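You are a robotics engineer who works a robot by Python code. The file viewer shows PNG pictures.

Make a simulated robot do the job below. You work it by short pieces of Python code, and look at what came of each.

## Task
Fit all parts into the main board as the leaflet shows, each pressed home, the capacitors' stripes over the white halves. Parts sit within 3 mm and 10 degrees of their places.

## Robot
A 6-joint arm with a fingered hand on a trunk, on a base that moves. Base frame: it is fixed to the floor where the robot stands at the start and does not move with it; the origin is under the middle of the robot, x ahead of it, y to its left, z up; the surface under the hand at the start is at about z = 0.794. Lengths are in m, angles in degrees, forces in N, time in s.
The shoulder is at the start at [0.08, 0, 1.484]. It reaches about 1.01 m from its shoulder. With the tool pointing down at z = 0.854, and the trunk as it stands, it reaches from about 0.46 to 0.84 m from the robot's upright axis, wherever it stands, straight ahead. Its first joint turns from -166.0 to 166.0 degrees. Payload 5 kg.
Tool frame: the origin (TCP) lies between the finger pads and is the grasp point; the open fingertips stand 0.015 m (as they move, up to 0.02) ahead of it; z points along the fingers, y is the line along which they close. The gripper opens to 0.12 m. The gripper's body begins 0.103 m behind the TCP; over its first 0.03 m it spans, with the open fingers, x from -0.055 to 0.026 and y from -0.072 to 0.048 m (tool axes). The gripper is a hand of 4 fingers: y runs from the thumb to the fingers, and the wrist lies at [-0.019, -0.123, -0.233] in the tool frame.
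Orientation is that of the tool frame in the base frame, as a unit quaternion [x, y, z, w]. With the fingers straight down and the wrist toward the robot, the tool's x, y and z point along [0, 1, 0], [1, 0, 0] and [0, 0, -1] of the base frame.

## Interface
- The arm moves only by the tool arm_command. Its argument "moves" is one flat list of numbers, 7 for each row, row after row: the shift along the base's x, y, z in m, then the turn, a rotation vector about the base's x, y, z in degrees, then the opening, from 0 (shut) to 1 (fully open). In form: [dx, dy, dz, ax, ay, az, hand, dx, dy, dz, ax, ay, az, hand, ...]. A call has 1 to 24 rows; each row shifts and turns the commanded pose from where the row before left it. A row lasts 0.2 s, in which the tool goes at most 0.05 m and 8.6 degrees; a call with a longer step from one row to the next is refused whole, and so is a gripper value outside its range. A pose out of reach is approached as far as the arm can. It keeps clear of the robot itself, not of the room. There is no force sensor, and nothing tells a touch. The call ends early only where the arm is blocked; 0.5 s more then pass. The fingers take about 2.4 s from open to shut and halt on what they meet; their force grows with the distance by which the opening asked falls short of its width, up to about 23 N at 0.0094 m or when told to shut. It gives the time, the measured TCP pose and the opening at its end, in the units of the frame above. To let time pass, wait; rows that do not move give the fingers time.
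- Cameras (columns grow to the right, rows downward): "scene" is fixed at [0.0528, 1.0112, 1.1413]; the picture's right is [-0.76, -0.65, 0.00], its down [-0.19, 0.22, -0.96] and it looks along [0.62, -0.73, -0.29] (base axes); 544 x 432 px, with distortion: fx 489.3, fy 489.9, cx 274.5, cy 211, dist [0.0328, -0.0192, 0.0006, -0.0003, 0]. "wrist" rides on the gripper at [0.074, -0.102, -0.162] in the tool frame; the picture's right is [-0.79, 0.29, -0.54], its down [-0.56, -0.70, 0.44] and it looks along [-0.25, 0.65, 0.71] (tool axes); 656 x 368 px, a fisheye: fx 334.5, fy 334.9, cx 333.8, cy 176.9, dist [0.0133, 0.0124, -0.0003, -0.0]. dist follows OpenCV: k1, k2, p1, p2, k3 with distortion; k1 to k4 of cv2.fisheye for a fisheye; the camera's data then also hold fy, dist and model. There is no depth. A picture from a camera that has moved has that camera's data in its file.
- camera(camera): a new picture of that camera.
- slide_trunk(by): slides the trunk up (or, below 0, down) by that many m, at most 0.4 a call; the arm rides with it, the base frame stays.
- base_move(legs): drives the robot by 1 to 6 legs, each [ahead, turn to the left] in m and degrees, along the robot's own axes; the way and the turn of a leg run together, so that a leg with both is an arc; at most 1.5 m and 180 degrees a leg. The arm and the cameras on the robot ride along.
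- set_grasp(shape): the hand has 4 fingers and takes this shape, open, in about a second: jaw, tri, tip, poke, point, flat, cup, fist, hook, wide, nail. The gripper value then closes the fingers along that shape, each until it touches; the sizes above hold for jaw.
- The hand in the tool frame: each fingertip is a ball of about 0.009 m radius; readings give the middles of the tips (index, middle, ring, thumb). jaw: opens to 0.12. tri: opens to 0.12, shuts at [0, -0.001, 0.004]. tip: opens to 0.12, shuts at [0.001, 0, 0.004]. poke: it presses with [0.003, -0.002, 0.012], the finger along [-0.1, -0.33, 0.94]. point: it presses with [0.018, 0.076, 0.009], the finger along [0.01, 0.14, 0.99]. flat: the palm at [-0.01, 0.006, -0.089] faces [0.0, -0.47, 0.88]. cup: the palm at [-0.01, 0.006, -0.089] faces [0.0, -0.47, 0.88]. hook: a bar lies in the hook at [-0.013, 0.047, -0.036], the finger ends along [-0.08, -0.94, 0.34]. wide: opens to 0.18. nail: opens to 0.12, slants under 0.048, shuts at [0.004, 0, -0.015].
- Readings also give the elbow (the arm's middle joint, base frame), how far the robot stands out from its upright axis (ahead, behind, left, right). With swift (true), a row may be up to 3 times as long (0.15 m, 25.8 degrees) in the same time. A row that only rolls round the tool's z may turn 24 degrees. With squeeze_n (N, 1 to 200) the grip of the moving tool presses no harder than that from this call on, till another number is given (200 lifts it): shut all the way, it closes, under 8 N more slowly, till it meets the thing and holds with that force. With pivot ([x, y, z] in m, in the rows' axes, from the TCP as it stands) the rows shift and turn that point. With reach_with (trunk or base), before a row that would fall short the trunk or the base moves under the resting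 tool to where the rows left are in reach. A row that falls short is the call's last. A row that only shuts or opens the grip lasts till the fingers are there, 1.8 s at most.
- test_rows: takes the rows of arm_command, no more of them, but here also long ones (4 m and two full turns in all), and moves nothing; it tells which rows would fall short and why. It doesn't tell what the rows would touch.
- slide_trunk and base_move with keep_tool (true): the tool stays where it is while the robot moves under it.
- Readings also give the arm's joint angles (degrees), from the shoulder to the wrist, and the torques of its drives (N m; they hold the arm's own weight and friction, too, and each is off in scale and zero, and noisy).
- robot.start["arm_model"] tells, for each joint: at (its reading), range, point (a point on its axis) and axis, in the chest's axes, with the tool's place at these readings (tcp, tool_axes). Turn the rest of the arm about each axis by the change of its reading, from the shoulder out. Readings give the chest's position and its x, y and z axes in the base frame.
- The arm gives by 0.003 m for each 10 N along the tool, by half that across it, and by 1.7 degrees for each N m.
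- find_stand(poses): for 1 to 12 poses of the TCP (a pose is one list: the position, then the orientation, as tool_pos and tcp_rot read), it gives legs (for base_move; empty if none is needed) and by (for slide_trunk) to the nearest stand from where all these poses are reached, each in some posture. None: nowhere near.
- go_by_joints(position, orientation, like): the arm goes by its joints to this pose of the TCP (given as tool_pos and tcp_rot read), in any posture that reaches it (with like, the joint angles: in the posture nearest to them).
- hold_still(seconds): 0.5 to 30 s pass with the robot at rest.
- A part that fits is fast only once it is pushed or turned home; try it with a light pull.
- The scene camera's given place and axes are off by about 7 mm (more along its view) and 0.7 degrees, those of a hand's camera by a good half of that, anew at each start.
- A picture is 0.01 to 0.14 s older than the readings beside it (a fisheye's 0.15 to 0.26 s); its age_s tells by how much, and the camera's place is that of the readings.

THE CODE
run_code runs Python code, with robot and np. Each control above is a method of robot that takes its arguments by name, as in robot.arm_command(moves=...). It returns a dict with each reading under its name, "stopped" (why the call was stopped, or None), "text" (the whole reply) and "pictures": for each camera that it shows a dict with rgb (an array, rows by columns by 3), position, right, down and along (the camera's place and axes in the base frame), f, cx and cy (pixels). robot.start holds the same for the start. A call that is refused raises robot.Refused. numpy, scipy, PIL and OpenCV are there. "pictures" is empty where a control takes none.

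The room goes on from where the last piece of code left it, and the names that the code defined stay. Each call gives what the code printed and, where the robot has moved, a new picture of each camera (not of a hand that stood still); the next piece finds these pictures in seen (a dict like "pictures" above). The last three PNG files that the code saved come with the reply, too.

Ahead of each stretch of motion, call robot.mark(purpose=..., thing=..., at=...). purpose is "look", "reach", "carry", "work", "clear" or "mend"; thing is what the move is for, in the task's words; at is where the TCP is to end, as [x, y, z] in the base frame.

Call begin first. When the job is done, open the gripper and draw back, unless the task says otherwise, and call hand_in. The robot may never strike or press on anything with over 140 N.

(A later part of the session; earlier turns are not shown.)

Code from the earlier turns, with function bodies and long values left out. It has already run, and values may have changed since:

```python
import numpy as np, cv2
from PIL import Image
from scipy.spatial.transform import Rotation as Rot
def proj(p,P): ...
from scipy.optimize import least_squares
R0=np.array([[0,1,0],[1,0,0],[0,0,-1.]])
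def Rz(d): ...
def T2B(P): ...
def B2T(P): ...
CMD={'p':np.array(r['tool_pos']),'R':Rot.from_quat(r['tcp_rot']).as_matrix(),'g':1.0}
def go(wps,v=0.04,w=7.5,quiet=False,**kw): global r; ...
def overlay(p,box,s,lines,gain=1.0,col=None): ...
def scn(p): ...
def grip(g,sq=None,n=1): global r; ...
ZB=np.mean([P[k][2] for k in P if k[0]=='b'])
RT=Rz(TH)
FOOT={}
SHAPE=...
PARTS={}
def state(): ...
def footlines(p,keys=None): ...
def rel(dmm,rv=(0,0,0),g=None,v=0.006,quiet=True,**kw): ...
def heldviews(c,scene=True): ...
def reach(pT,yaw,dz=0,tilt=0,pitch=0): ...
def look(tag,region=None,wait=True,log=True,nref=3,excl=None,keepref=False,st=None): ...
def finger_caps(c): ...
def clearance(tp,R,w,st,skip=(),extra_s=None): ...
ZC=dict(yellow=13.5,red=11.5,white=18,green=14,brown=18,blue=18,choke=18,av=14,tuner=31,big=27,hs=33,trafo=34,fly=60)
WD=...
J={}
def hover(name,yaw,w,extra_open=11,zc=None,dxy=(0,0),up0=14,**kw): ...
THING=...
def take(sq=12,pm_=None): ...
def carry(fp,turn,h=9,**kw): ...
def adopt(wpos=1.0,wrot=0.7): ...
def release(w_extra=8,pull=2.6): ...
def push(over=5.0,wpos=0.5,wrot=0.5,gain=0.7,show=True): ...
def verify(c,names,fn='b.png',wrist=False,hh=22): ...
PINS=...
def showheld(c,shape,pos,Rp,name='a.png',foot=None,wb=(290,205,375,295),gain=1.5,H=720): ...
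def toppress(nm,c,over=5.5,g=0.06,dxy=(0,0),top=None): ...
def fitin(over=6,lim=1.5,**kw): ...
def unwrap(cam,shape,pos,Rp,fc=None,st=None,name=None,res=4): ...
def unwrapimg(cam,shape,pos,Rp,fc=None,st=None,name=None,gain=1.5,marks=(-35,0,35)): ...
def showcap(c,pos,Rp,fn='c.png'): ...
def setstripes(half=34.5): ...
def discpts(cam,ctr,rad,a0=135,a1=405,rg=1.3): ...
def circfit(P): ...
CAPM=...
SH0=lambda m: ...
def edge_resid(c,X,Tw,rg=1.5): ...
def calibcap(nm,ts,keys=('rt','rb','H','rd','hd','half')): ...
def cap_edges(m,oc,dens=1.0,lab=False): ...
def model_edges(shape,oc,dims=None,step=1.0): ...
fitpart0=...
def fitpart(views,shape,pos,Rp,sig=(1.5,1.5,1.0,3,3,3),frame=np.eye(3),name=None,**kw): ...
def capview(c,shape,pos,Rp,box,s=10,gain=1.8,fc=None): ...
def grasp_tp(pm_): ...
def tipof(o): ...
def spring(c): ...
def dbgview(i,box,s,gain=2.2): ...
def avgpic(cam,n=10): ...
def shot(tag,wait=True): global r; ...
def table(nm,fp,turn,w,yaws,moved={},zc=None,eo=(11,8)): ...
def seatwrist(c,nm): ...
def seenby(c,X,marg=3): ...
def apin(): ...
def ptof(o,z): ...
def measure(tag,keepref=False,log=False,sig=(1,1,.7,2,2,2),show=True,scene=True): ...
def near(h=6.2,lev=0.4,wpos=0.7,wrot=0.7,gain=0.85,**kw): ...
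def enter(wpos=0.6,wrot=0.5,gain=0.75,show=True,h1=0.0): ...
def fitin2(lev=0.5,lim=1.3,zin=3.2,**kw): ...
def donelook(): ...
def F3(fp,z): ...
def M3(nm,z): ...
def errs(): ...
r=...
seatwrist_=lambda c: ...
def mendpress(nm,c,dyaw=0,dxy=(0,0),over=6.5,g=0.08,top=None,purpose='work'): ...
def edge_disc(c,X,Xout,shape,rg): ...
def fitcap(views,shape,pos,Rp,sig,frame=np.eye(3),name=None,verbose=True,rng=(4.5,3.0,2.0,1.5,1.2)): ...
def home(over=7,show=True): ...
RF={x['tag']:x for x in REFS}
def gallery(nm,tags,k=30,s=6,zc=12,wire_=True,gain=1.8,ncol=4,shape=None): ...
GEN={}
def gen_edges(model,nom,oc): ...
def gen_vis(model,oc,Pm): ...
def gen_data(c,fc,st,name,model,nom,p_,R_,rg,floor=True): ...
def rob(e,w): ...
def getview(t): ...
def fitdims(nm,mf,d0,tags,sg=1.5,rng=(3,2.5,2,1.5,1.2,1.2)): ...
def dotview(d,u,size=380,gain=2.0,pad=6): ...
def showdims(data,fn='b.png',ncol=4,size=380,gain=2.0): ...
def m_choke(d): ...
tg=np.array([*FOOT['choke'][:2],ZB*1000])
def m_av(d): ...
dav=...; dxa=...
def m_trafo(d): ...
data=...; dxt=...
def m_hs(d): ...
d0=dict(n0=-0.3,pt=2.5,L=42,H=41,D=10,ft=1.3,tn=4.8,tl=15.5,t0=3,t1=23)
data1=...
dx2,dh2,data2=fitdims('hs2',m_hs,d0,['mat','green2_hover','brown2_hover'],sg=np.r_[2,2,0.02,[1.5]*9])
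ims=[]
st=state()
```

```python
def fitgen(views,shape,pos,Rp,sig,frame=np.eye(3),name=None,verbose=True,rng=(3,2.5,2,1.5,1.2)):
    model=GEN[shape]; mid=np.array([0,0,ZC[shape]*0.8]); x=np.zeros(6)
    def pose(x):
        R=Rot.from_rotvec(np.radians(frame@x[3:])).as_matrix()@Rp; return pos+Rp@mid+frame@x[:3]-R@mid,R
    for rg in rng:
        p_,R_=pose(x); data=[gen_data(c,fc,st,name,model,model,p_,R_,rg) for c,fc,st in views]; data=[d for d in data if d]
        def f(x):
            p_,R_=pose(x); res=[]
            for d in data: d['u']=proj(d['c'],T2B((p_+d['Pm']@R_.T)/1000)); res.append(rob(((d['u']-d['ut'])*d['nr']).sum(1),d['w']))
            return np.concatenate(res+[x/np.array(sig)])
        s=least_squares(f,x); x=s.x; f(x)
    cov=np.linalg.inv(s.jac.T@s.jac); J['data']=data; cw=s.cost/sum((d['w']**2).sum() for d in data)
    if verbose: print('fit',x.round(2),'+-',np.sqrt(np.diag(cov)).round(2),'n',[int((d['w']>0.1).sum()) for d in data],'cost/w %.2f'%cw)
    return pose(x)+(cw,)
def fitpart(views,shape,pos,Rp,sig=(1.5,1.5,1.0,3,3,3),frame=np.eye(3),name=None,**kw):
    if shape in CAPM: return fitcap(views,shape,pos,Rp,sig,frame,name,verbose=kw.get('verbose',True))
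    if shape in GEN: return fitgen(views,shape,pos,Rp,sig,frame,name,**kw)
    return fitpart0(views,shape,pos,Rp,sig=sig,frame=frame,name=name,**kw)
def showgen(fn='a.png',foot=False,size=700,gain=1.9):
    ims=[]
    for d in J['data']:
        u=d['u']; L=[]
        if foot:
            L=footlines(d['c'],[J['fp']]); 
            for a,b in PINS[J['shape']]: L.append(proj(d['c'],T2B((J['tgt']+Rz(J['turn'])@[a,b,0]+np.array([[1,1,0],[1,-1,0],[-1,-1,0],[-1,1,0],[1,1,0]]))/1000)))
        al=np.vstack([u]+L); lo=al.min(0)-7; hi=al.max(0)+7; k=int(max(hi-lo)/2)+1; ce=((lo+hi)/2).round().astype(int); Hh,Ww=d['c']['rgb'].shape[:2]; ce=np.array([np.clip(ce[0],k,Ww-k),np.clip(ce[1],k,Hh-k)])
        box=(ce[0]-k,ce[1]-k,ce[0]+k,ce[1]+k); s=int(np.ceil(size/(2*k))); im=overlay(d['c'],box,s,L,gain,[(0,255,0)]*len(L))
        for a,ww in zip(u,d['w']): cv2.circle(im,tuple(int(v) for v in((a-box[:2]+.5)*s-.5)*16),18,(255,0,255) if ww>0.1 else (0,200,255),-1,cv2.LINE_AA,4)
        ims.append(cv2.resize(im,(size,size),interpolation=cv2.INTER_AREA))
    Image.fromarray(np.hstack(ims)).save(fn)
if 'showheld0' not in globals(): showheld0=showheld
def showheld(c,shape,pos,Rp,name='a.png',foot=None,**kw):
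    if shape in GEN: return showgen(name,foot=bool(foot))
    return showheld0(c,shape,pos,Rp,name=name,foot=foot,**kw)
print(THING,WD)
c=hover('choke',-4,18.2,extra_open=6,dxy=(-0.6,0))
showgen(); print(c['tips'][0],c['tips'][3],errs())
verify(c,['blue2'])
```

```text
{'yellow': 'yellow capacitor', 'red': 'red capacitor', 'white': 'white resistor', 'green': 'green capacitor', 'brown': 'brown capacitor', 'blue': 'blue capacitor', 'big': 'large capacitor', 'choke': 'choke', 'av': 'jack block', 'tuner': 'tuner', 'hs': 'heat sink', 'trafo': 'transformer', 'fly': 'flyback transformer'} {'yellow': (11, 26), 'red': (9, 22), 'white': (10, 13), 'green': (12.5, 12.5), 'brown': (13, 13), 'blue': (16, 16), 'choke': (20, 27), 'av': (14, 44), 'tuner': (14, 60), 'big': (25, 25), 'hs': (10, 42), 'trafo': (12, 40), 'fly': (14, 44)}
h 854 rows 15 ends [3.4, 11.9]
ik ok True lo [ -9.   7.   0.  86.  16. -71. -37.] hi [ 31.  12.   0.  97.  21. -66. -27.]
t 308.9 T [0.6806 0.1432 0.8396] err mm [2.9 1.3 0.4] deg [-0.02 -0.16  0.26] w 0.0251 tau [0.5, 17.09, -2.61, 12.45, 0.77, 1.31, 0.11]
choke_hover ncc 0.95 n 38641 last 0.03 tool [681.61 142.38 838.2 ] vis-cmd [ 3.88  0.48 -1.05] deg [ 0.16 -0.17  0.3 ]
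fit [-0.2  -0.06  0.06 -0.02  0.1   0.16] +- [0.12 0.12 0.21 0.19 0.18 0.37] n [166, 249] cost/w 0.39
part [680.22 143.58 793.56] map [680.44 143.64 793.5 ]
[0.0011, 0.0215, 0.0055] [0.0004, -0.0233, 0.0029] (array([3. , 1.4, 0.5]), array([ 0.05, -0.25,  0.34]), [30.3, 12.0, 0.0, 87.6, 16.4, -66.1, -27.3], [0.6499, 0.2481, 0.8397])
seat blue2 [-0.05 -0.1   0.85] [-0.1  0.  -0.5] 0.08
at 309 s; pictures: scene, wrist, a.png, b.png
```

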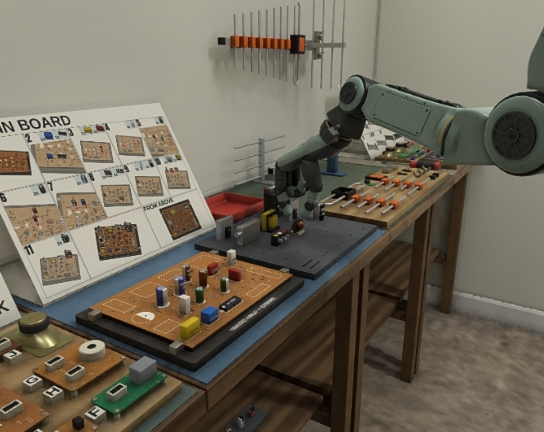

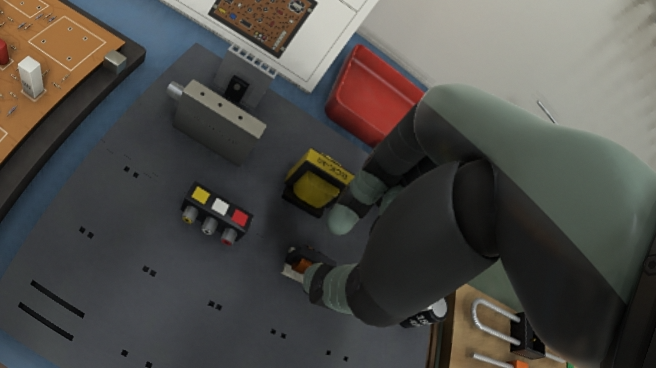

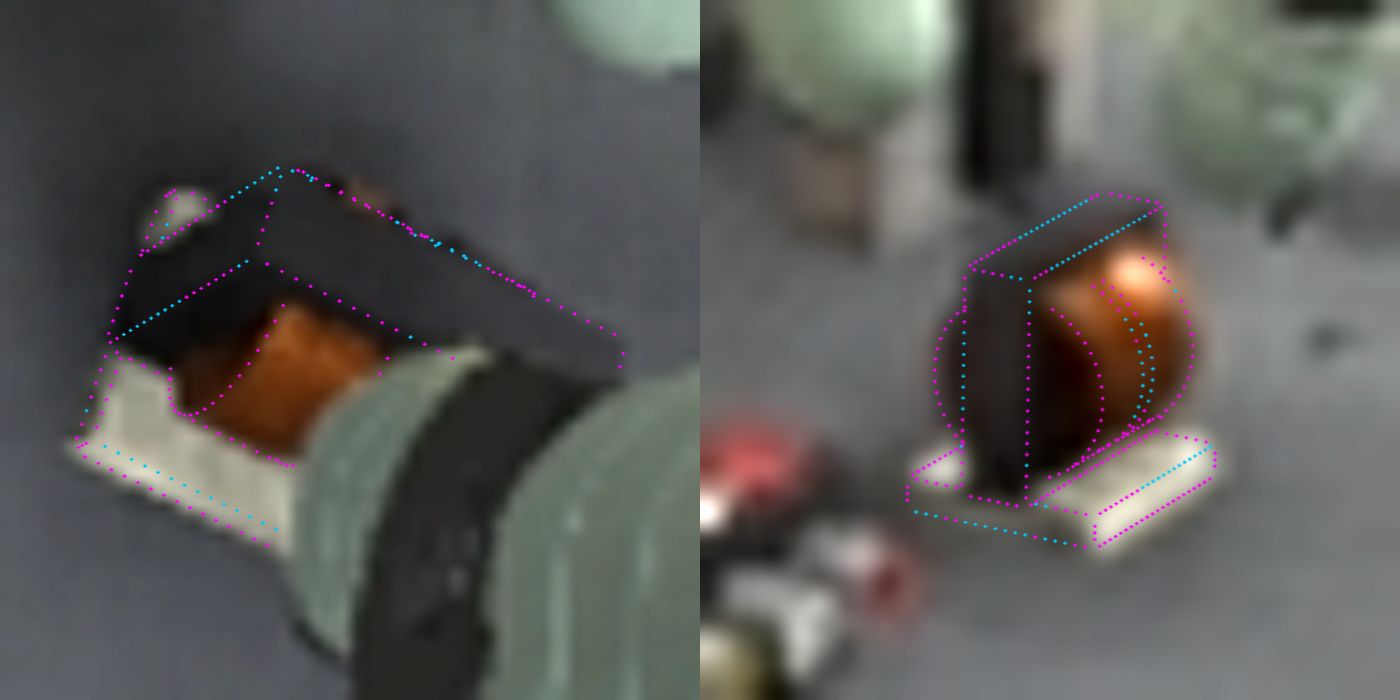

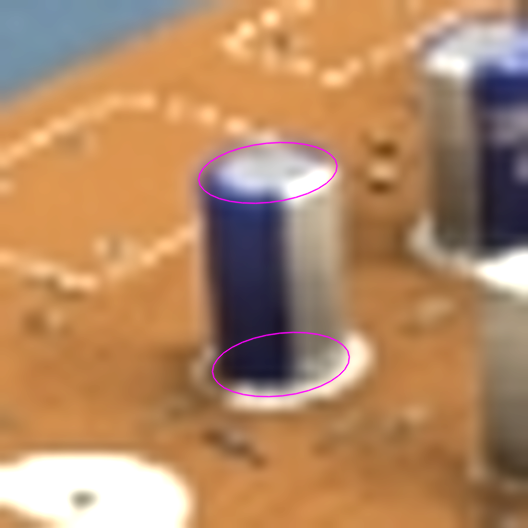

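```python
c=take(16); showgen(); print(c['tips'][0],c['tips'][3])
o=fitpart([(c,finger_caps(c),c['state']),(scn(c['scene']),finger_caps(c),c['state'])],'trafo',PARTS['trafo']['p'],np.eye(3),sig=(1,1,.3,1,1,2),name='trafo')
```

```text
corr [ -1.8  -0.  -25.5]
t 312.0 grip w 0.0127 tips [0.002, 0.0132, 0.0054] [-0.0006, -0.0173, 0.0026] err [ 3.2  1.3 -1.3] None
choke_grip ncc 0.99 n 44358 last 0.03 tool [680.39 142.84 811.08] vis-cmd [ 4.43  0.96 -2.67] deg [ 0.17 -0.13  0.3 ]
fit [-1.19  0.13  0.07  0.85 -0.72  1.54] +- [0.16 0.12 0.22 0.41 0.39 0.45] n [141, 227] cost/w 0.31
in hand [ 0.94 -1.21 17.51]
[0.002, 0.0132, 0.0054] [-0.0006, -0.0173, 0.0026]
fit [-0.53  0.01 -0.01 -0.15 -0.22  0.09] +- [0.24 0.1  0.2  0.26 0.44 0.42] n [159, 199] cost 13.0
at 312 s; pictures: scene, wrist, a.png
```

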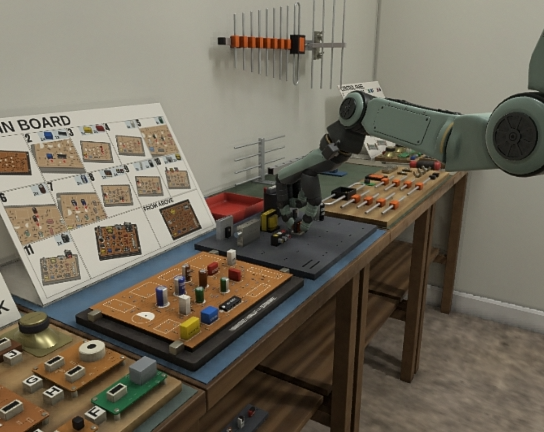

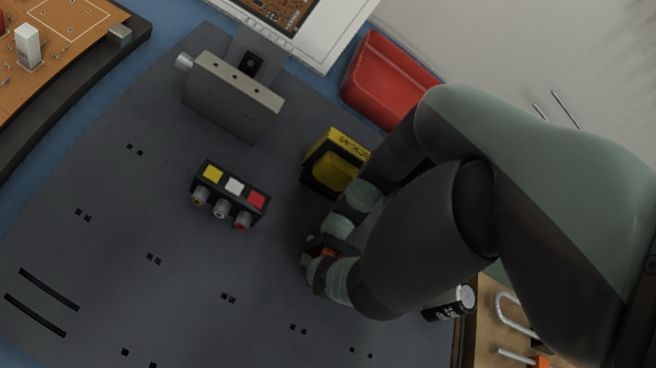

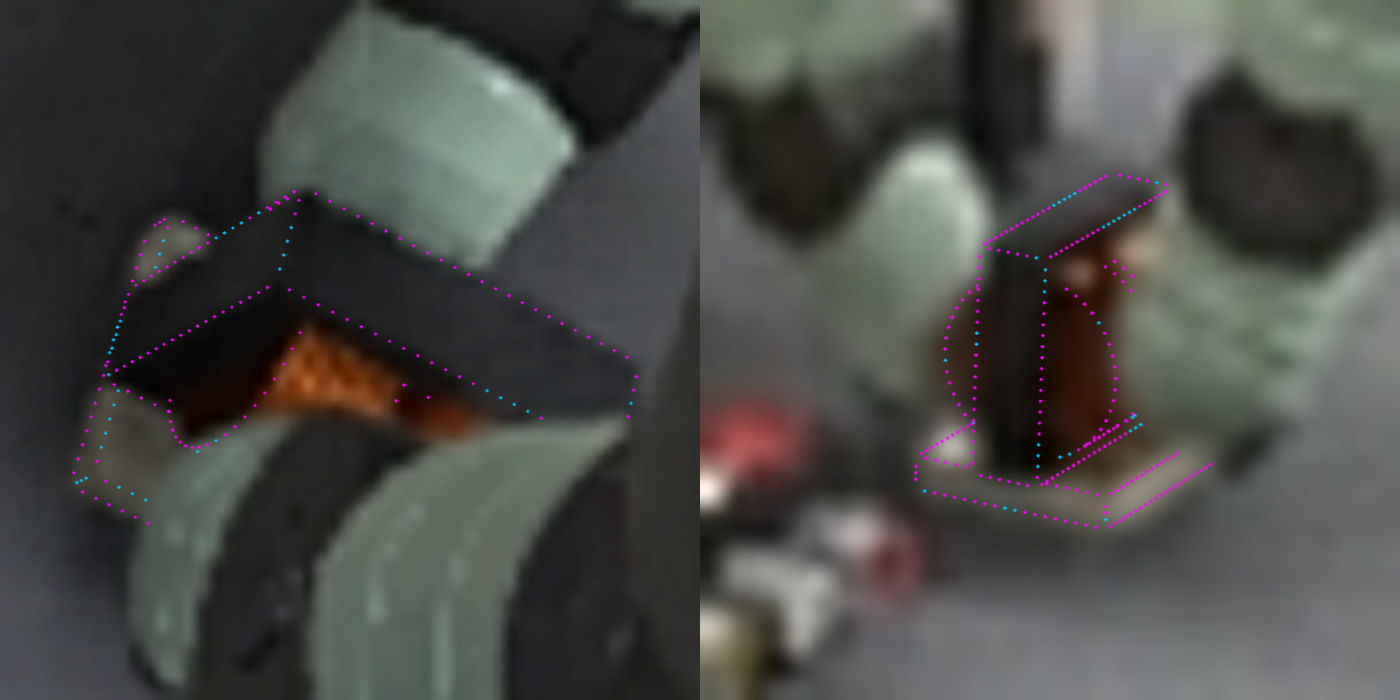

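```python
c=carry('choke',0)
```

```text
h 862 rows 18 ends [7.4, 7.1]
ik ok True lo [-29.   0.   0.  84. -22. -74. -29.] hi [ 31.  12.   0. 105.  17. -62.  38.]
t 316.0 T [0.6399 0.5758 0.83  ] err mm [ 3.9 -0.2 -0.6] deg [-0.32  0.04  0.37] w 0.0128 tau [1.44, 13.71, -2.76, 13.38, -0.38, 1.41, 0.02]
choke_over ncc 0.89 n 4131 last 0.06 tool [640.32 577.41 829.1 ] vis-cmd [ 4.31  1.39 -1.51] deg [0.04 0.05 0.33]
fit [-0.21  0.39  0.    0.63 -0.7   1.01] +- [0.12 0.19 0.25 0.41 0.38 0.4 ] n [133, 165] cost/w 0.24
pred [2.69 0.47 8.21] fit [2.93 0.1  8.2 ] rot [ 0.1  0.1 -0.7] top [2.94 0.1 ] tips [0.002, 0.0136, 0.0052] [0.0013, -0.0168, 0.0028] tau [0.67, 14.25, -2.69, 12.66, -0.54, 1.22, 0.15]
at 317 s; pictures: scene, wrist, a.png
```

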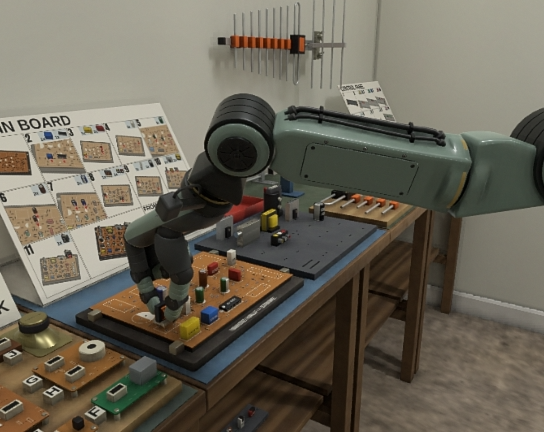

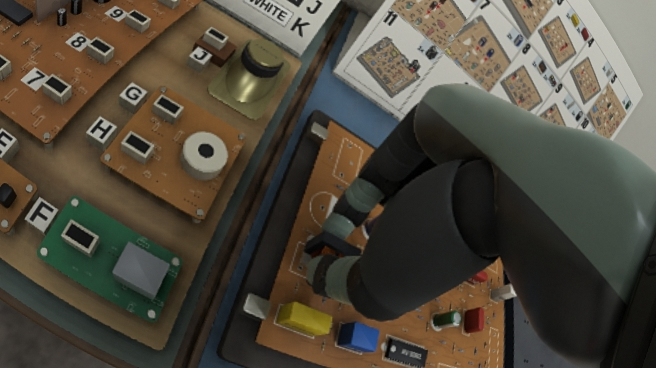

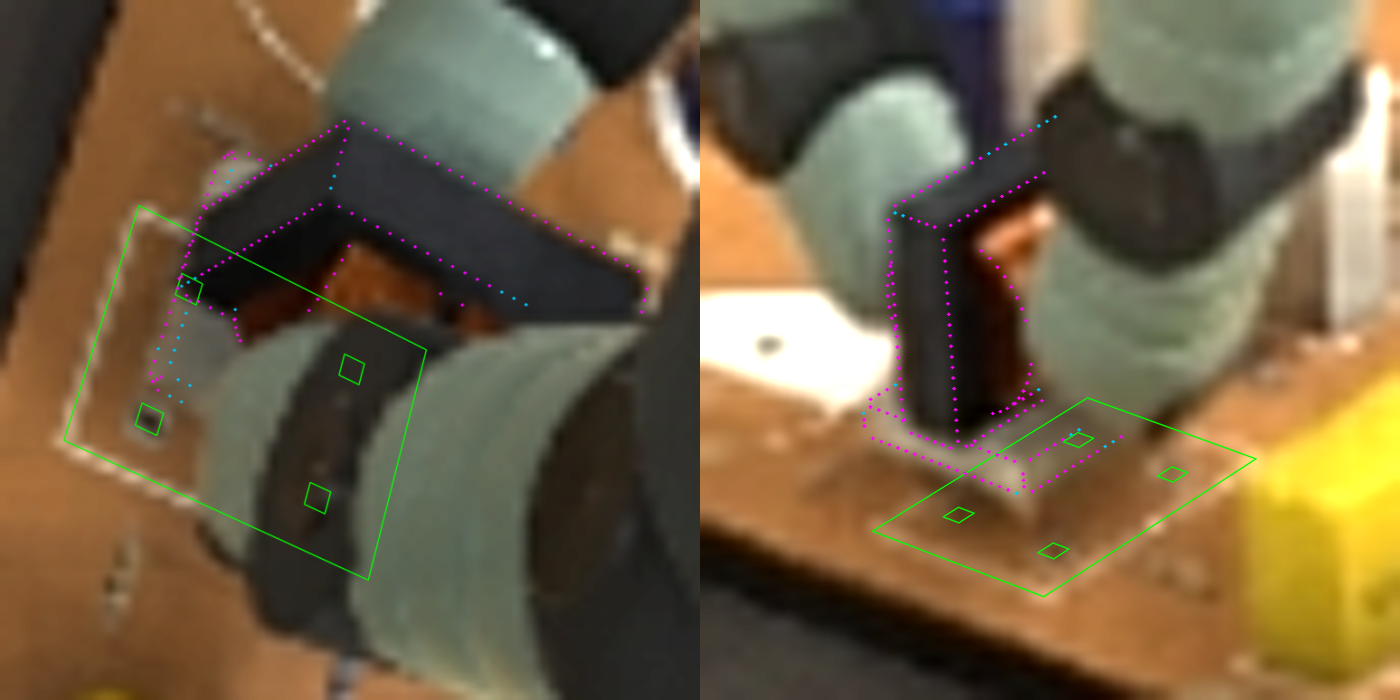

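```python
ok=fitin2(lev=0.6,wrot=0.8)
```

```text
align [-2.88 -0.14 -2.  ] [-0.1 -0.   0.5]
choke_near ncc 0.99 n 5014 last 0.04 tool [637.97 578.09 827.98] vis-cmd [ 4.4   2.17 -0.63] deg [0.14 0.1  0.38]
fit [-0.12 -0.04 -0.12  1.8  -1.38 -0.17] +- [0.11 0.17 0.23 0.37 0.35 0.38] n [144, 175] cost/w 0.25
pred [0.51 0.83 7.08] fit [0.07 0.46 7.21] rot [-1.1  2.   0.2] top [0.18 0.52] tips [0.002, 0.0136, 0.0052] [0.0003, -0.0166, 0.0027] tau [1.25, 14.16, -2.87, 12.73, -0.36, 1.34, 0.28]
last corr [-0.17 -0.58 -0.7 ] [ 0.  -0.  -0.1]
choke_in ncc 0.98 n 4895 last 0.03 tool [637.94 577.77 824.71] vis-cmd [4.5  2.3  3.27] deg [ 0.28 -0.16  0.54]
fit [-0.    0.07 -0.51  1.23 -0.51  0.08] +- [0.12 0.18 0.25 0.37 0.35 0.38] n [148, 164] cost/w 0.23
pred [0.3  0.34 3.89] fit [0.1  0.25 4.4 ] rot [-0.7  2.   0.1] top [0.22 0.29] tips [0.002, 0.0136, 0.0052] [0.0003, -0.0166, 0.0027] tau [0.87, 10.2, -3.02, 8.7, -0.15, 0.64, -0.01]
entered to 3.9 spring 3.9
NOT IN
at 320 s; pictures: scene, wrist, a.png
```

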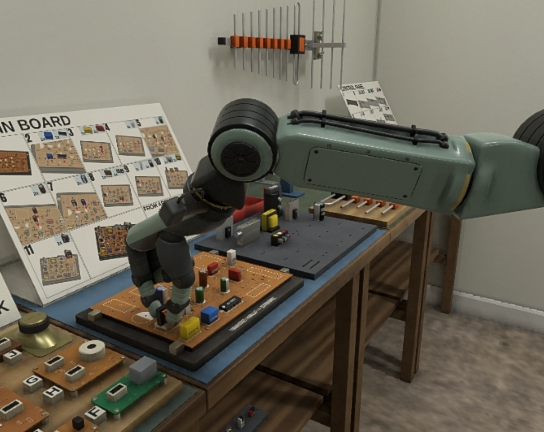

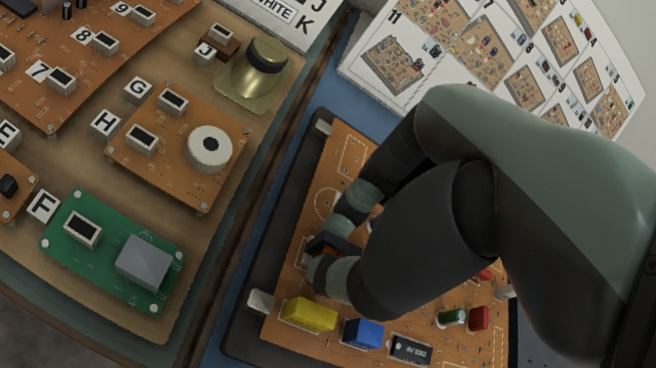

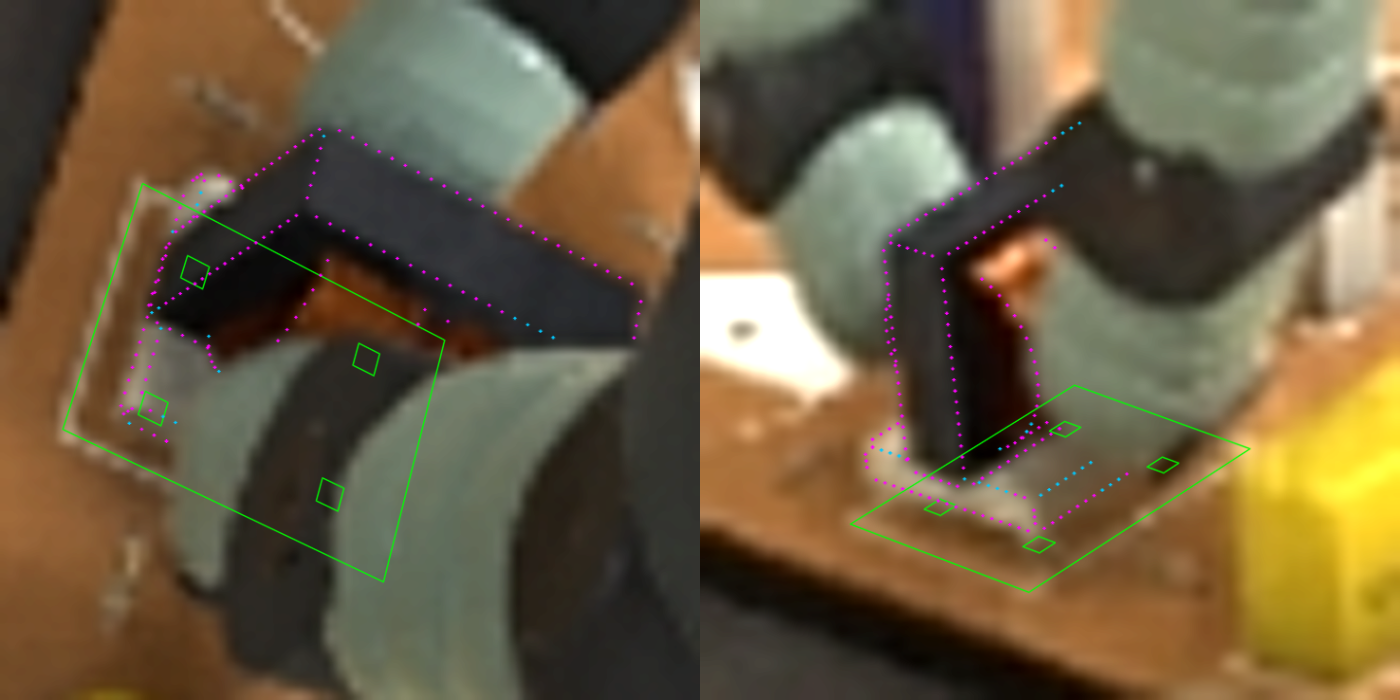

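```python
adopt(0.8,0.8); rel([-0.5,-0.3,-3.0],v=0.0015); c=measure('in2',sig=(.8,.6,1.5,2,2,1.5)); print(spring(c))
```

```text
choke_in2 ncc 0.98 n 4807 last 0.02 tool [637.78 577.86 823.05] vis-cmd [4.84 2.68 4.61] deg [ 0.31 -0.24  0.59]
fit [ 0.1  -0.04 -0.31 -0.26 -1.37  0.3 ] +- [0.12 0.18 0.25 0.39 0.38 0.41] n [136, 171] cost/w 0.20
pred [0.   0.35 2.64] fit [-0.    0.18  2.96] rot [-2.   1.5 -0.2] top [0.09 0.29] tips [0.002, 0.0136, 0.0052] [0.001, -0.0167, 0.0029] tau [1.21, 8.92, -2.97, 7.89, -0.1, 0.17, 0.07]
5.237563498037844
at 321 s; pictures: scene, wrist, a.png
```

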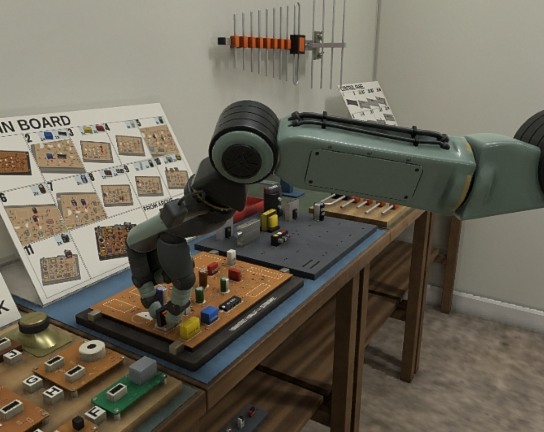

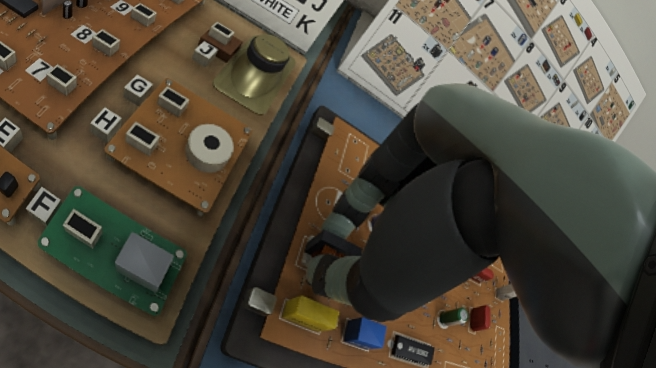

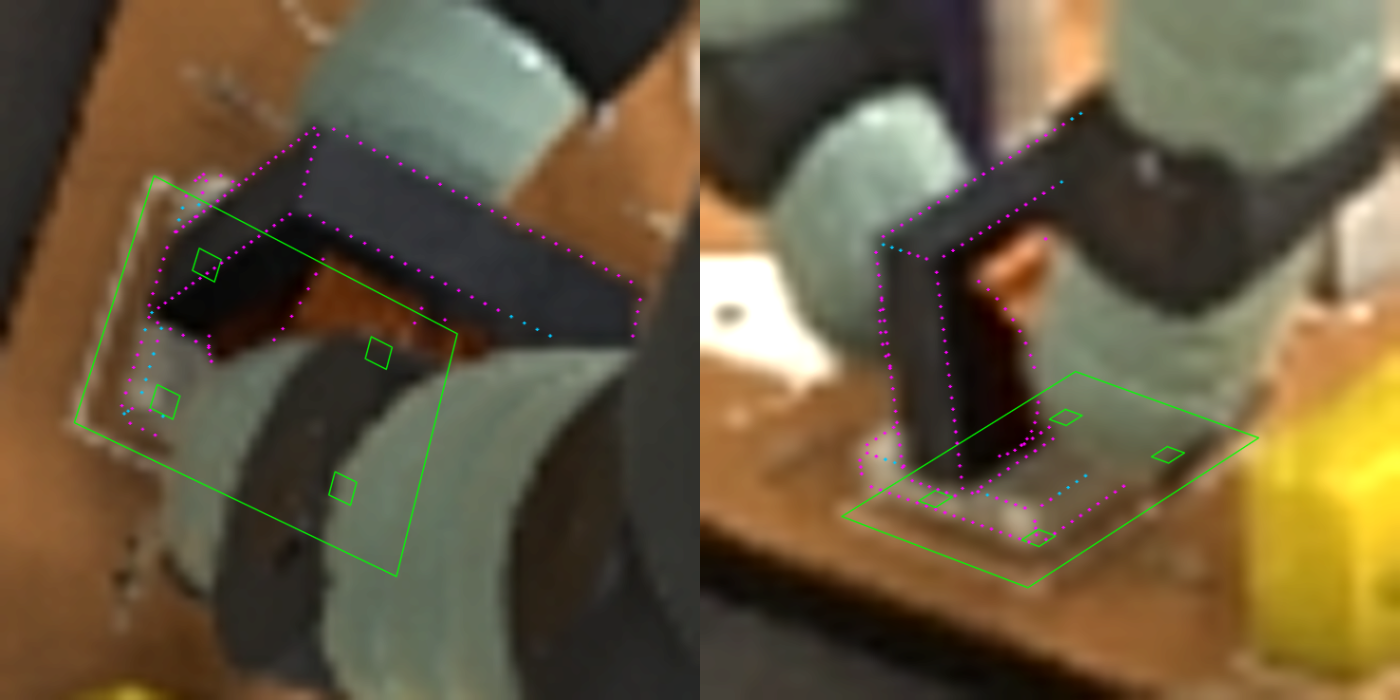

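```python
def press(d,sq=None,v=0.002):
    kw={} if sq is None else dict(squeeze_n=sq)
    go([(B2T(CMD['p'])+np.array(d)/1000,CMD['R'],0,v)],w=3,quiet=True,**kw)
adopt(0.8,0.8); press([-0.3,-0.6,-6.2],sq=22); c=measure('home',sig=(.6,.6,1.5,2,2,1.5)); J['home']=c; print(spring(c))
```

```text
choke_home ncc 0.98 n 4774 last 0.02 tool [637.74 577.11 820.56] vis-cmd [5.1  2.53 8.32] deg [ 0.44 -0.4   0.54]
fit [ 0.22 -0.63 -0.66 -1.02  1.41 -0.09] +- [0.12 0.19 0.27 0.37 0.37 0.4 ] n [140, 160] cost/w 0.22
pred [ 0.  -0.5  0.4] fit [-0.38  0.04  1.05] rot [-0.2  0.3 -0.1] top [-0.37  0.06] tips [0.002, 0.0133, 0.0056] [0.001, -0.0167, 0.0029] tau [1.07, 7.18, -2.81, 6.45, 0.18, 0.08, 0.1]
8.943074926409963
at 322 s; pictures: scene, wrist, a.png
```

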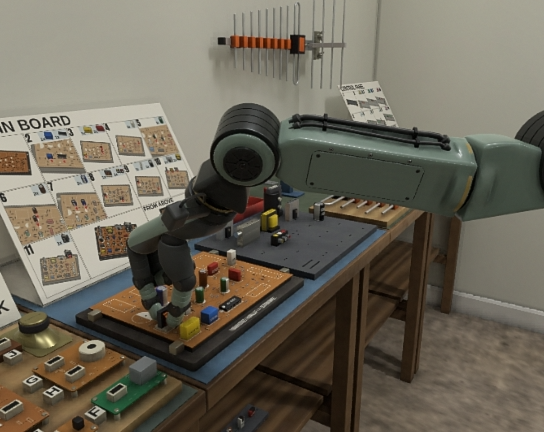

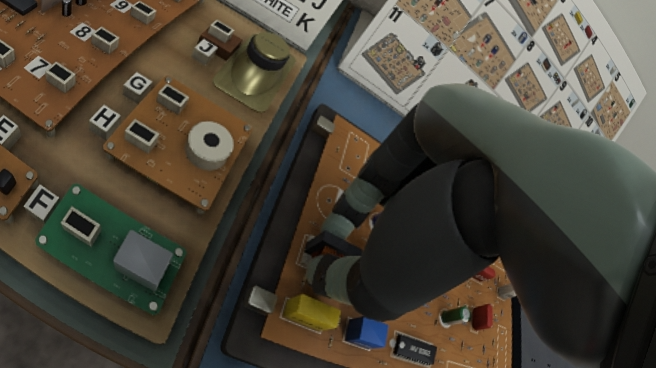

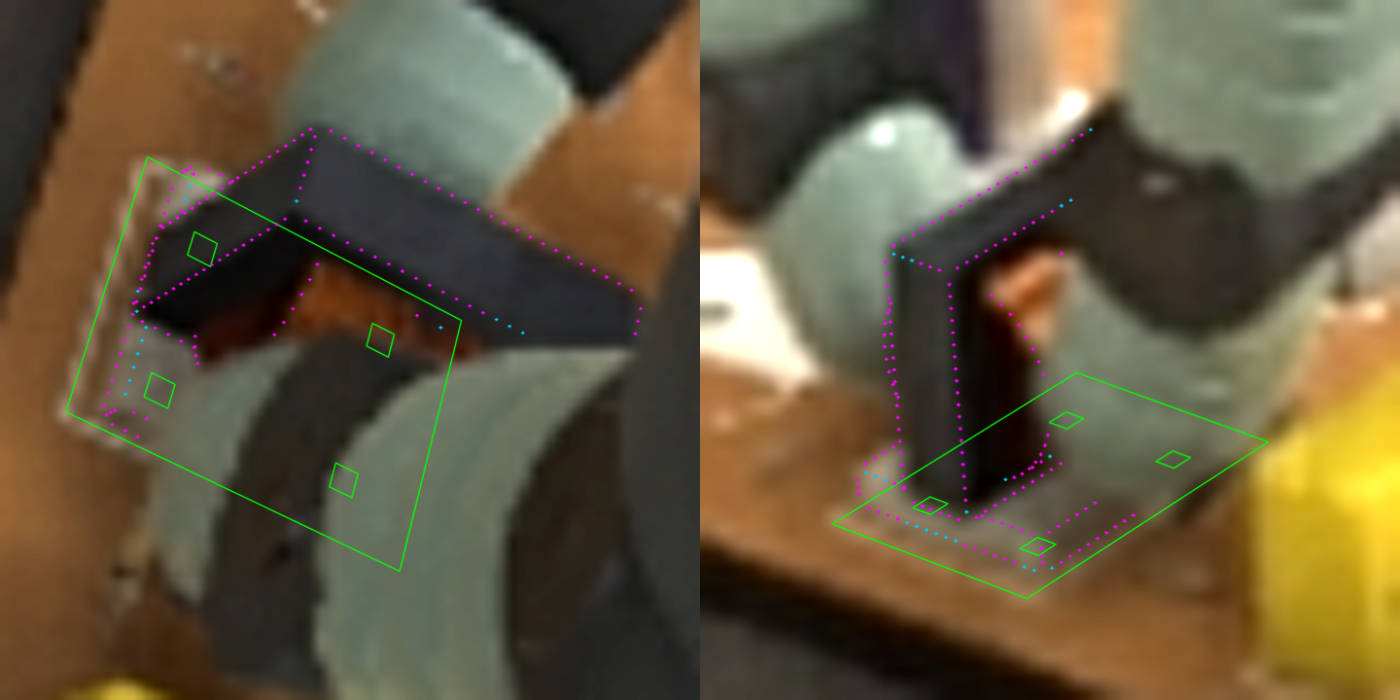

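```python
adopt(1,1); press([0,0,-2.5]); c=measure('home',sig=(.6,.6,1.5,2,2,1.5)); J['home']=c; print(spring(c))
for nm in('yellow','relay'): seatwrist(c,nm)
```

```text
choke_home ncc 0.98 n 4751 last 0.04 tool [638.02 577.4  820.19] vis-cmd [ 5.38  2.82 10.45] deg [ 0.52 -0.56  0.47]
fit [-0.33 -0.24 -0.36 -0.1   0.2  -0.17] +- [0.12 0.19 0.27 0.37 0.37 0.38] n [137, 152] cost/w 0.21
pred [-0.05  0.36  0.67] fit [-0.3   0.09  1.03] rot [ 0. -0.  0.] top [-0.3   0.08] tips [0.002, 0.0133, 0.0056] [0.0012, -0.0171, 0.0028] tau [0.87, 5.05, -2.85, 4.35, 0.38, -0.36, -0.11]
11.073072871943396
wrist seat yellow [-0.26 -0.02 -0.34] [-0.   1.   0.6] 0.33
wrist seat relay [-0.18 -0.02  0.14] [0.  0.4 0.5] 0.3
at 324 s; pictures: scene, wrist, a.png
```

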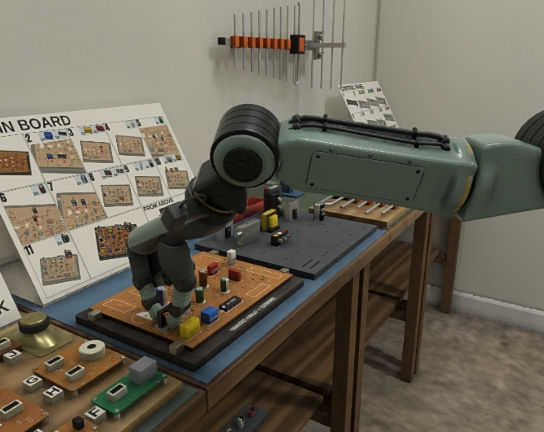

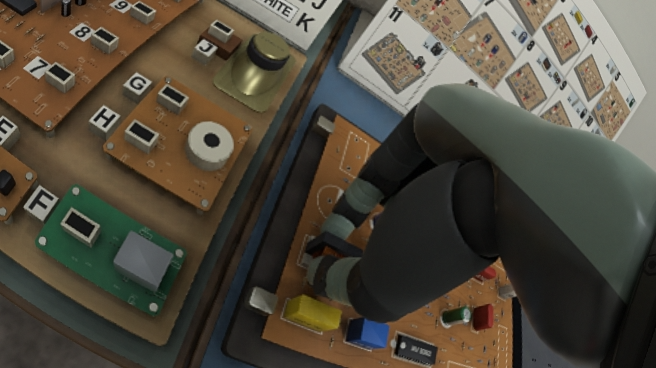

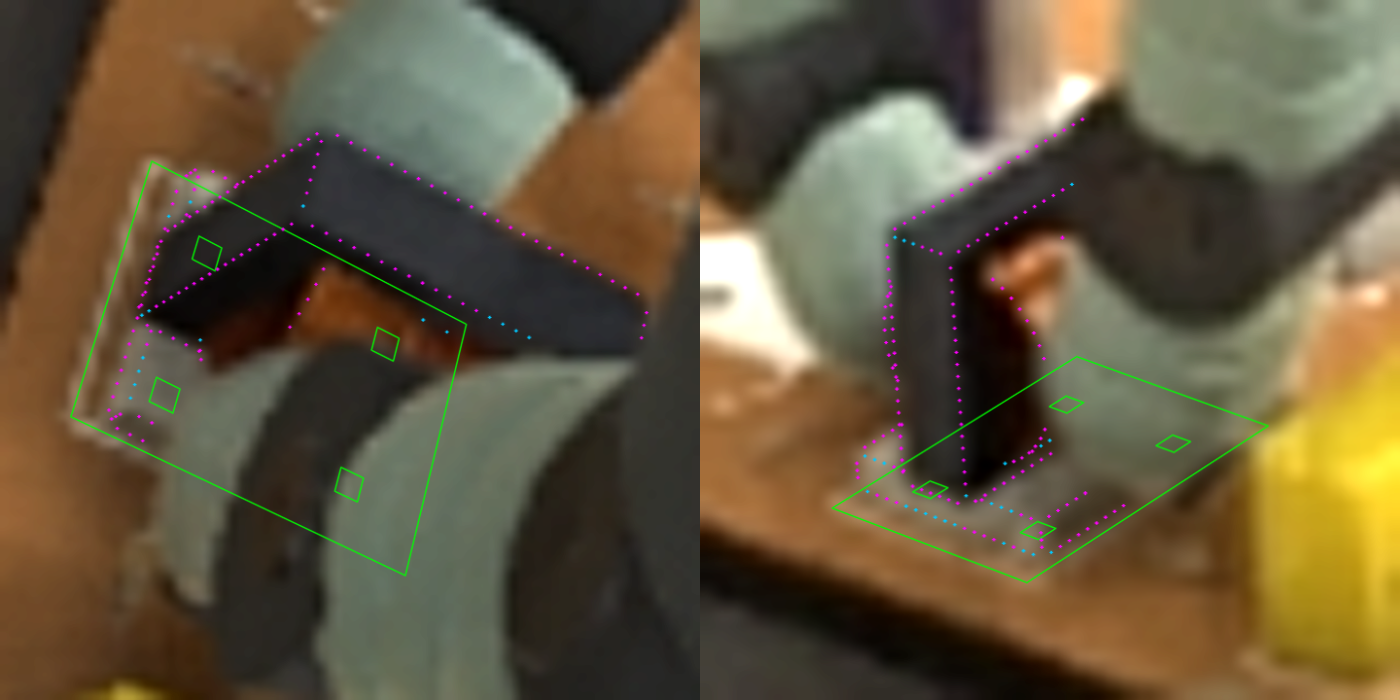

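```python
release(w_extra=2.5,pull=3.0); cc=donelook(); seatwrist(cc,'choke')
o=fitpart(heldviews(cc),'choke',J['tgt'],np.eye(3),sig=(.5,.5,1.5,1,1,1),name='choke'); showgen(foot=True)
st=state(); tg=np.array([*FOOT['av'][:2],ZB*1000])
def cl2(nm,fp,turn,py,w,zc,dxy=(0,0),eo=(7,4),st=None,pitch=0):
    st=st or state(); tg=np.array([*FOOT[fp][:2],ZB*1000]); qy=py+turn-(360 if py+turn>150 else 0); Rp_=Rot.from_rotvec([0,np.radians(pitch),0]).as_matrix()@R0
    a=clearance(PARTS[nm]['p']+[*dxy,zc]-Rz(py)@Rp_@[1.2,-.8,4.5],Rz(py)@Rp_,w+eo[0],st,(nm,)); b=clearance(tg+Rz(turn)@[*dxy,zc-1.2]-Rz(qy)@Rp_@[1.2,-.8,4.5],Rz(qy)@Rp_,w+eo[1],st,(nm,))
    q1=reach((PARTS[nm]['p']+[*dxy,zc+4])/1000,py); q2=reach((tg+[0,0,zc-6])/1000,qy)
    print(nm,fp,'%d>%d'%(py,qy),'w',w,'zc',zc,a,b,None if q1 is None else q1[[3,5,6]].round(0),None if q2 is None else q2[[3,5,6]].round(0))
cl2('av','av',0,-4,22,12,(-4.1,0)); cl2('av','av',0,-4,14,19); cl2('av','av',0,-92,43.7,13); cl2('av','av',0,88,43.7,13)
```

```text
choke_pull ncc 0.98 n 4845 last 0.01 tool [637.54 576.72 821.83] vis-cmd [ 4.9   2.14 -1.99] deg [0.19 0.03 0.47]
pull: tool rose 1.64 spring -1.4 tau [0.17, 13.51, -2.75, 13.59, -0.71, 0.7, 0.12]
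t 326.5 grip w 0.0223 tips [0.0022, 0.0179, 0.0047] [0.0007, -0.0205, 0.0027] err [3.  1.  0.6] None
choke_done ncc 0.98 n 4891 last 0.02 tool [636.25 576.2  823.47] vis-cmd [ 3.61  1.63 -0.35] deg [0.15 0.1  0.5 ]
wrist seat choke [-0.1  -0.05  1.31] [ 1.3 -0.7  0.4] 0.46
fit [-0.3  -0.43  1.12  1.74 -0.47  0.01] +- [0.16 0.12 0.23 0.35 0.39 0.39] n [181, 180] cost/w 0.28
av av -4>-4 w 22 zc 12 (-0.8, 'tuner') (7.1, 'red2') [ 89. -61. -19.] [105. -62.  17.]
av av -4>-4 w 14 zc 19 (1.8, 'tuner') (11.1, 'red2') [ 89. -61. -19.] [107. -63.  16.]
av av -92>-92 w 43.7 zc 13 (32.9, 'trafo') (3.8, 'ic') [ 71. -91.  89.] [  82. -109.  109.]
av av 88>88 w 43.7 zc 13 (20.1, 'tuner') (3.0, 'ic') [  40.  -95. -116.] [ 83. -97. -91.]
at 327 s; pictures: scene, wrist, a.png
```

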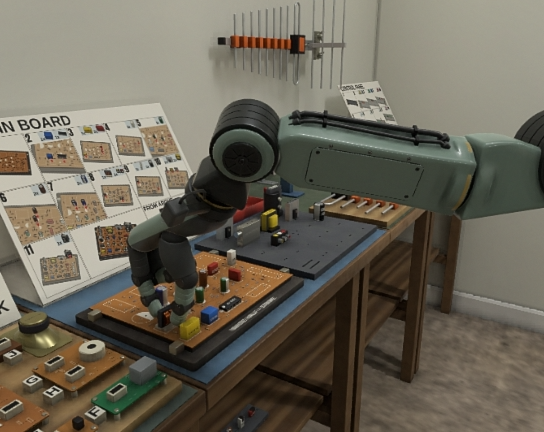

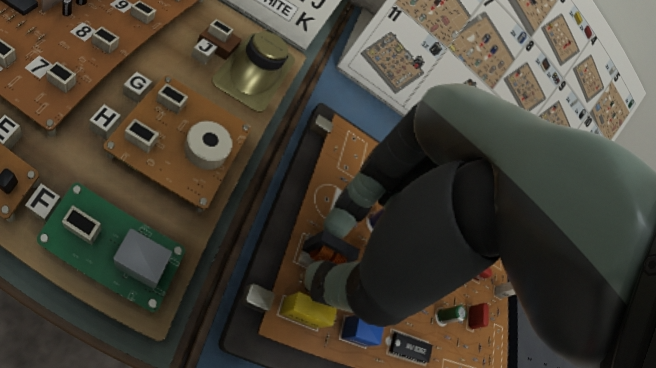

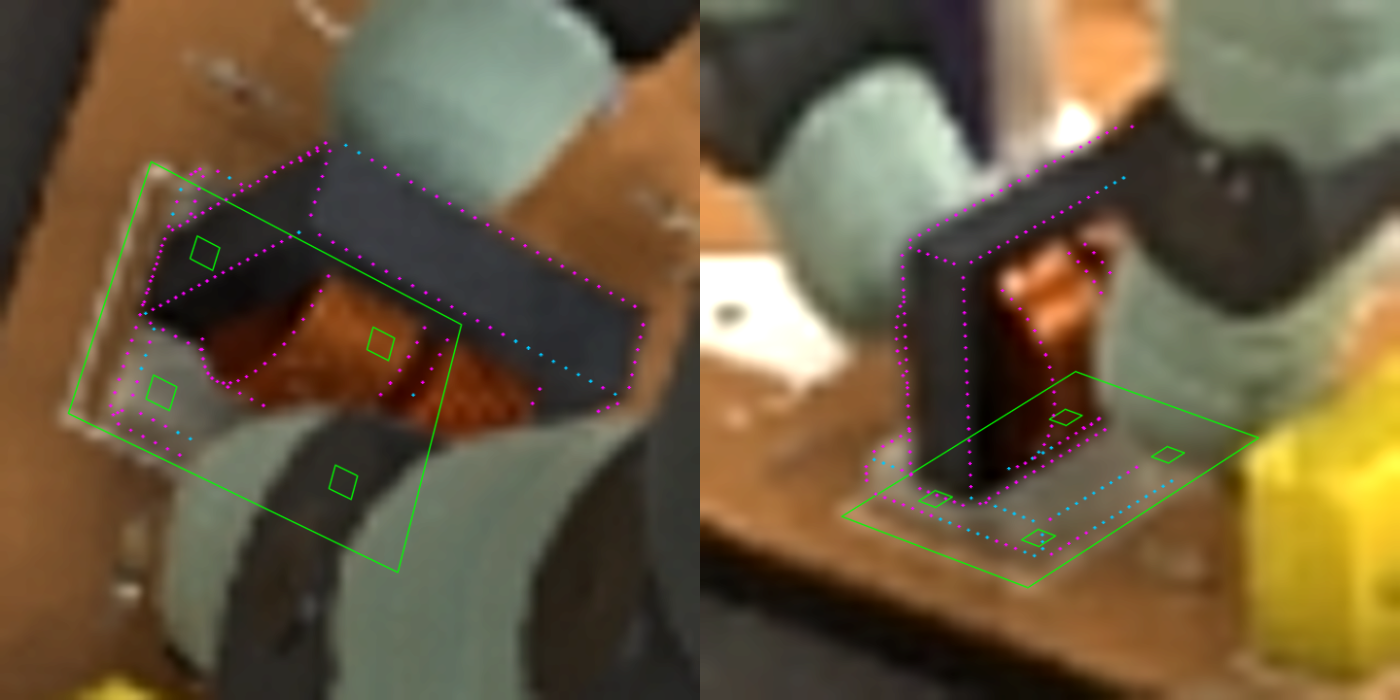

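```python
def vpress(nm,c,top,half,dxy=(0,0),over=9,purpose='work',sq=22,dyaw=0):
    """shut fingertips straddle a ridge of half-width 'half' and press it down"""
    v=PARTS[nm]; zb=top+np.sqrt(max(81-max(9.2-half,0)**2,1)); R1=RT@Rz(dyaw)@RT.T@CMD['R']; tR=Rz(dyaw)@c['tR']
    tp=v['p']+[*dxy,zb]-tR@[0.8,-0.5,4.3]; d=tp-c['tp']-[0.5,0.3,0]; p0_=B2T(CMD['p']); up=max(top+9-zb,0)+4
    robot.mark(purpose=purpose,thing=THING[v['shape']],at=[float(x) for x in T2B(tp/1000)])
    W=[(p0_+np.array([0,0,d[2]+up-2])/1000,CMD['R'],CMD['g'],0.008),(p0_+np.r_[d[:2],d[2]+up+2]/1000,R1,0,0.003)]
    go(W,quiet=True,squeeze_n=sq); CMD['yaw']=CMD['yaw']+dyaw; grip(0,sq)
    go([(p0_+(d-[0,0,over])/1000,R1,0,0.003)],quiet=True)
    c2=look(nm+'_top',log=False); print('tool-plan',(c2['tp']-tp).round(1),c2['tips'][0],c2['tips'][3],'tau',r['joint torques']); return c2
c2=vpress('choke',cc,26.3,3.5,dxy=(0,2.5),purpose='mend')
o=fitpart(heldviews(c2),'choke',J['tgt']+[0,0,0.8],np.eye(3),sig=(.5,.5,1.5,1.5,1.5,1),name='choke'); print(o[0]-J['tgt']); showgen(foot=True)
```

```text
t 328.7 grip w 0.0003 tips [0.0032, 0.0043, 0.0054] [-0.0014, -0.0075, 0.0028] err [1.1 0.4 1.5] None
choke_top ncc 0.97 n 5322 last 0.03 tool [637.25 580.27 838.97] vis-cmd [4.43 2.54 6.67] deg [ 0.4  -0.43  0.51]
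tool-plan [ 0.3  0.6 -2. ] [0.0036, 0.0034, 0.0045] [-0.0016, -0.0098, 0.0049] tau [1.3, 6.46, -3.06, 6.47, 0.19, -0.04, 0.07]
fit [-1.01  0.03 -0.78  0.32  3.93 -0.41] +- [0.16 0.14 0.25 0.49 0.69 0.42] n [122, 209] cost/w 0.46
[-1.81774221  0.09334445  0.05178445]
at 331 s; pictures: scene, wrist, a.png
```

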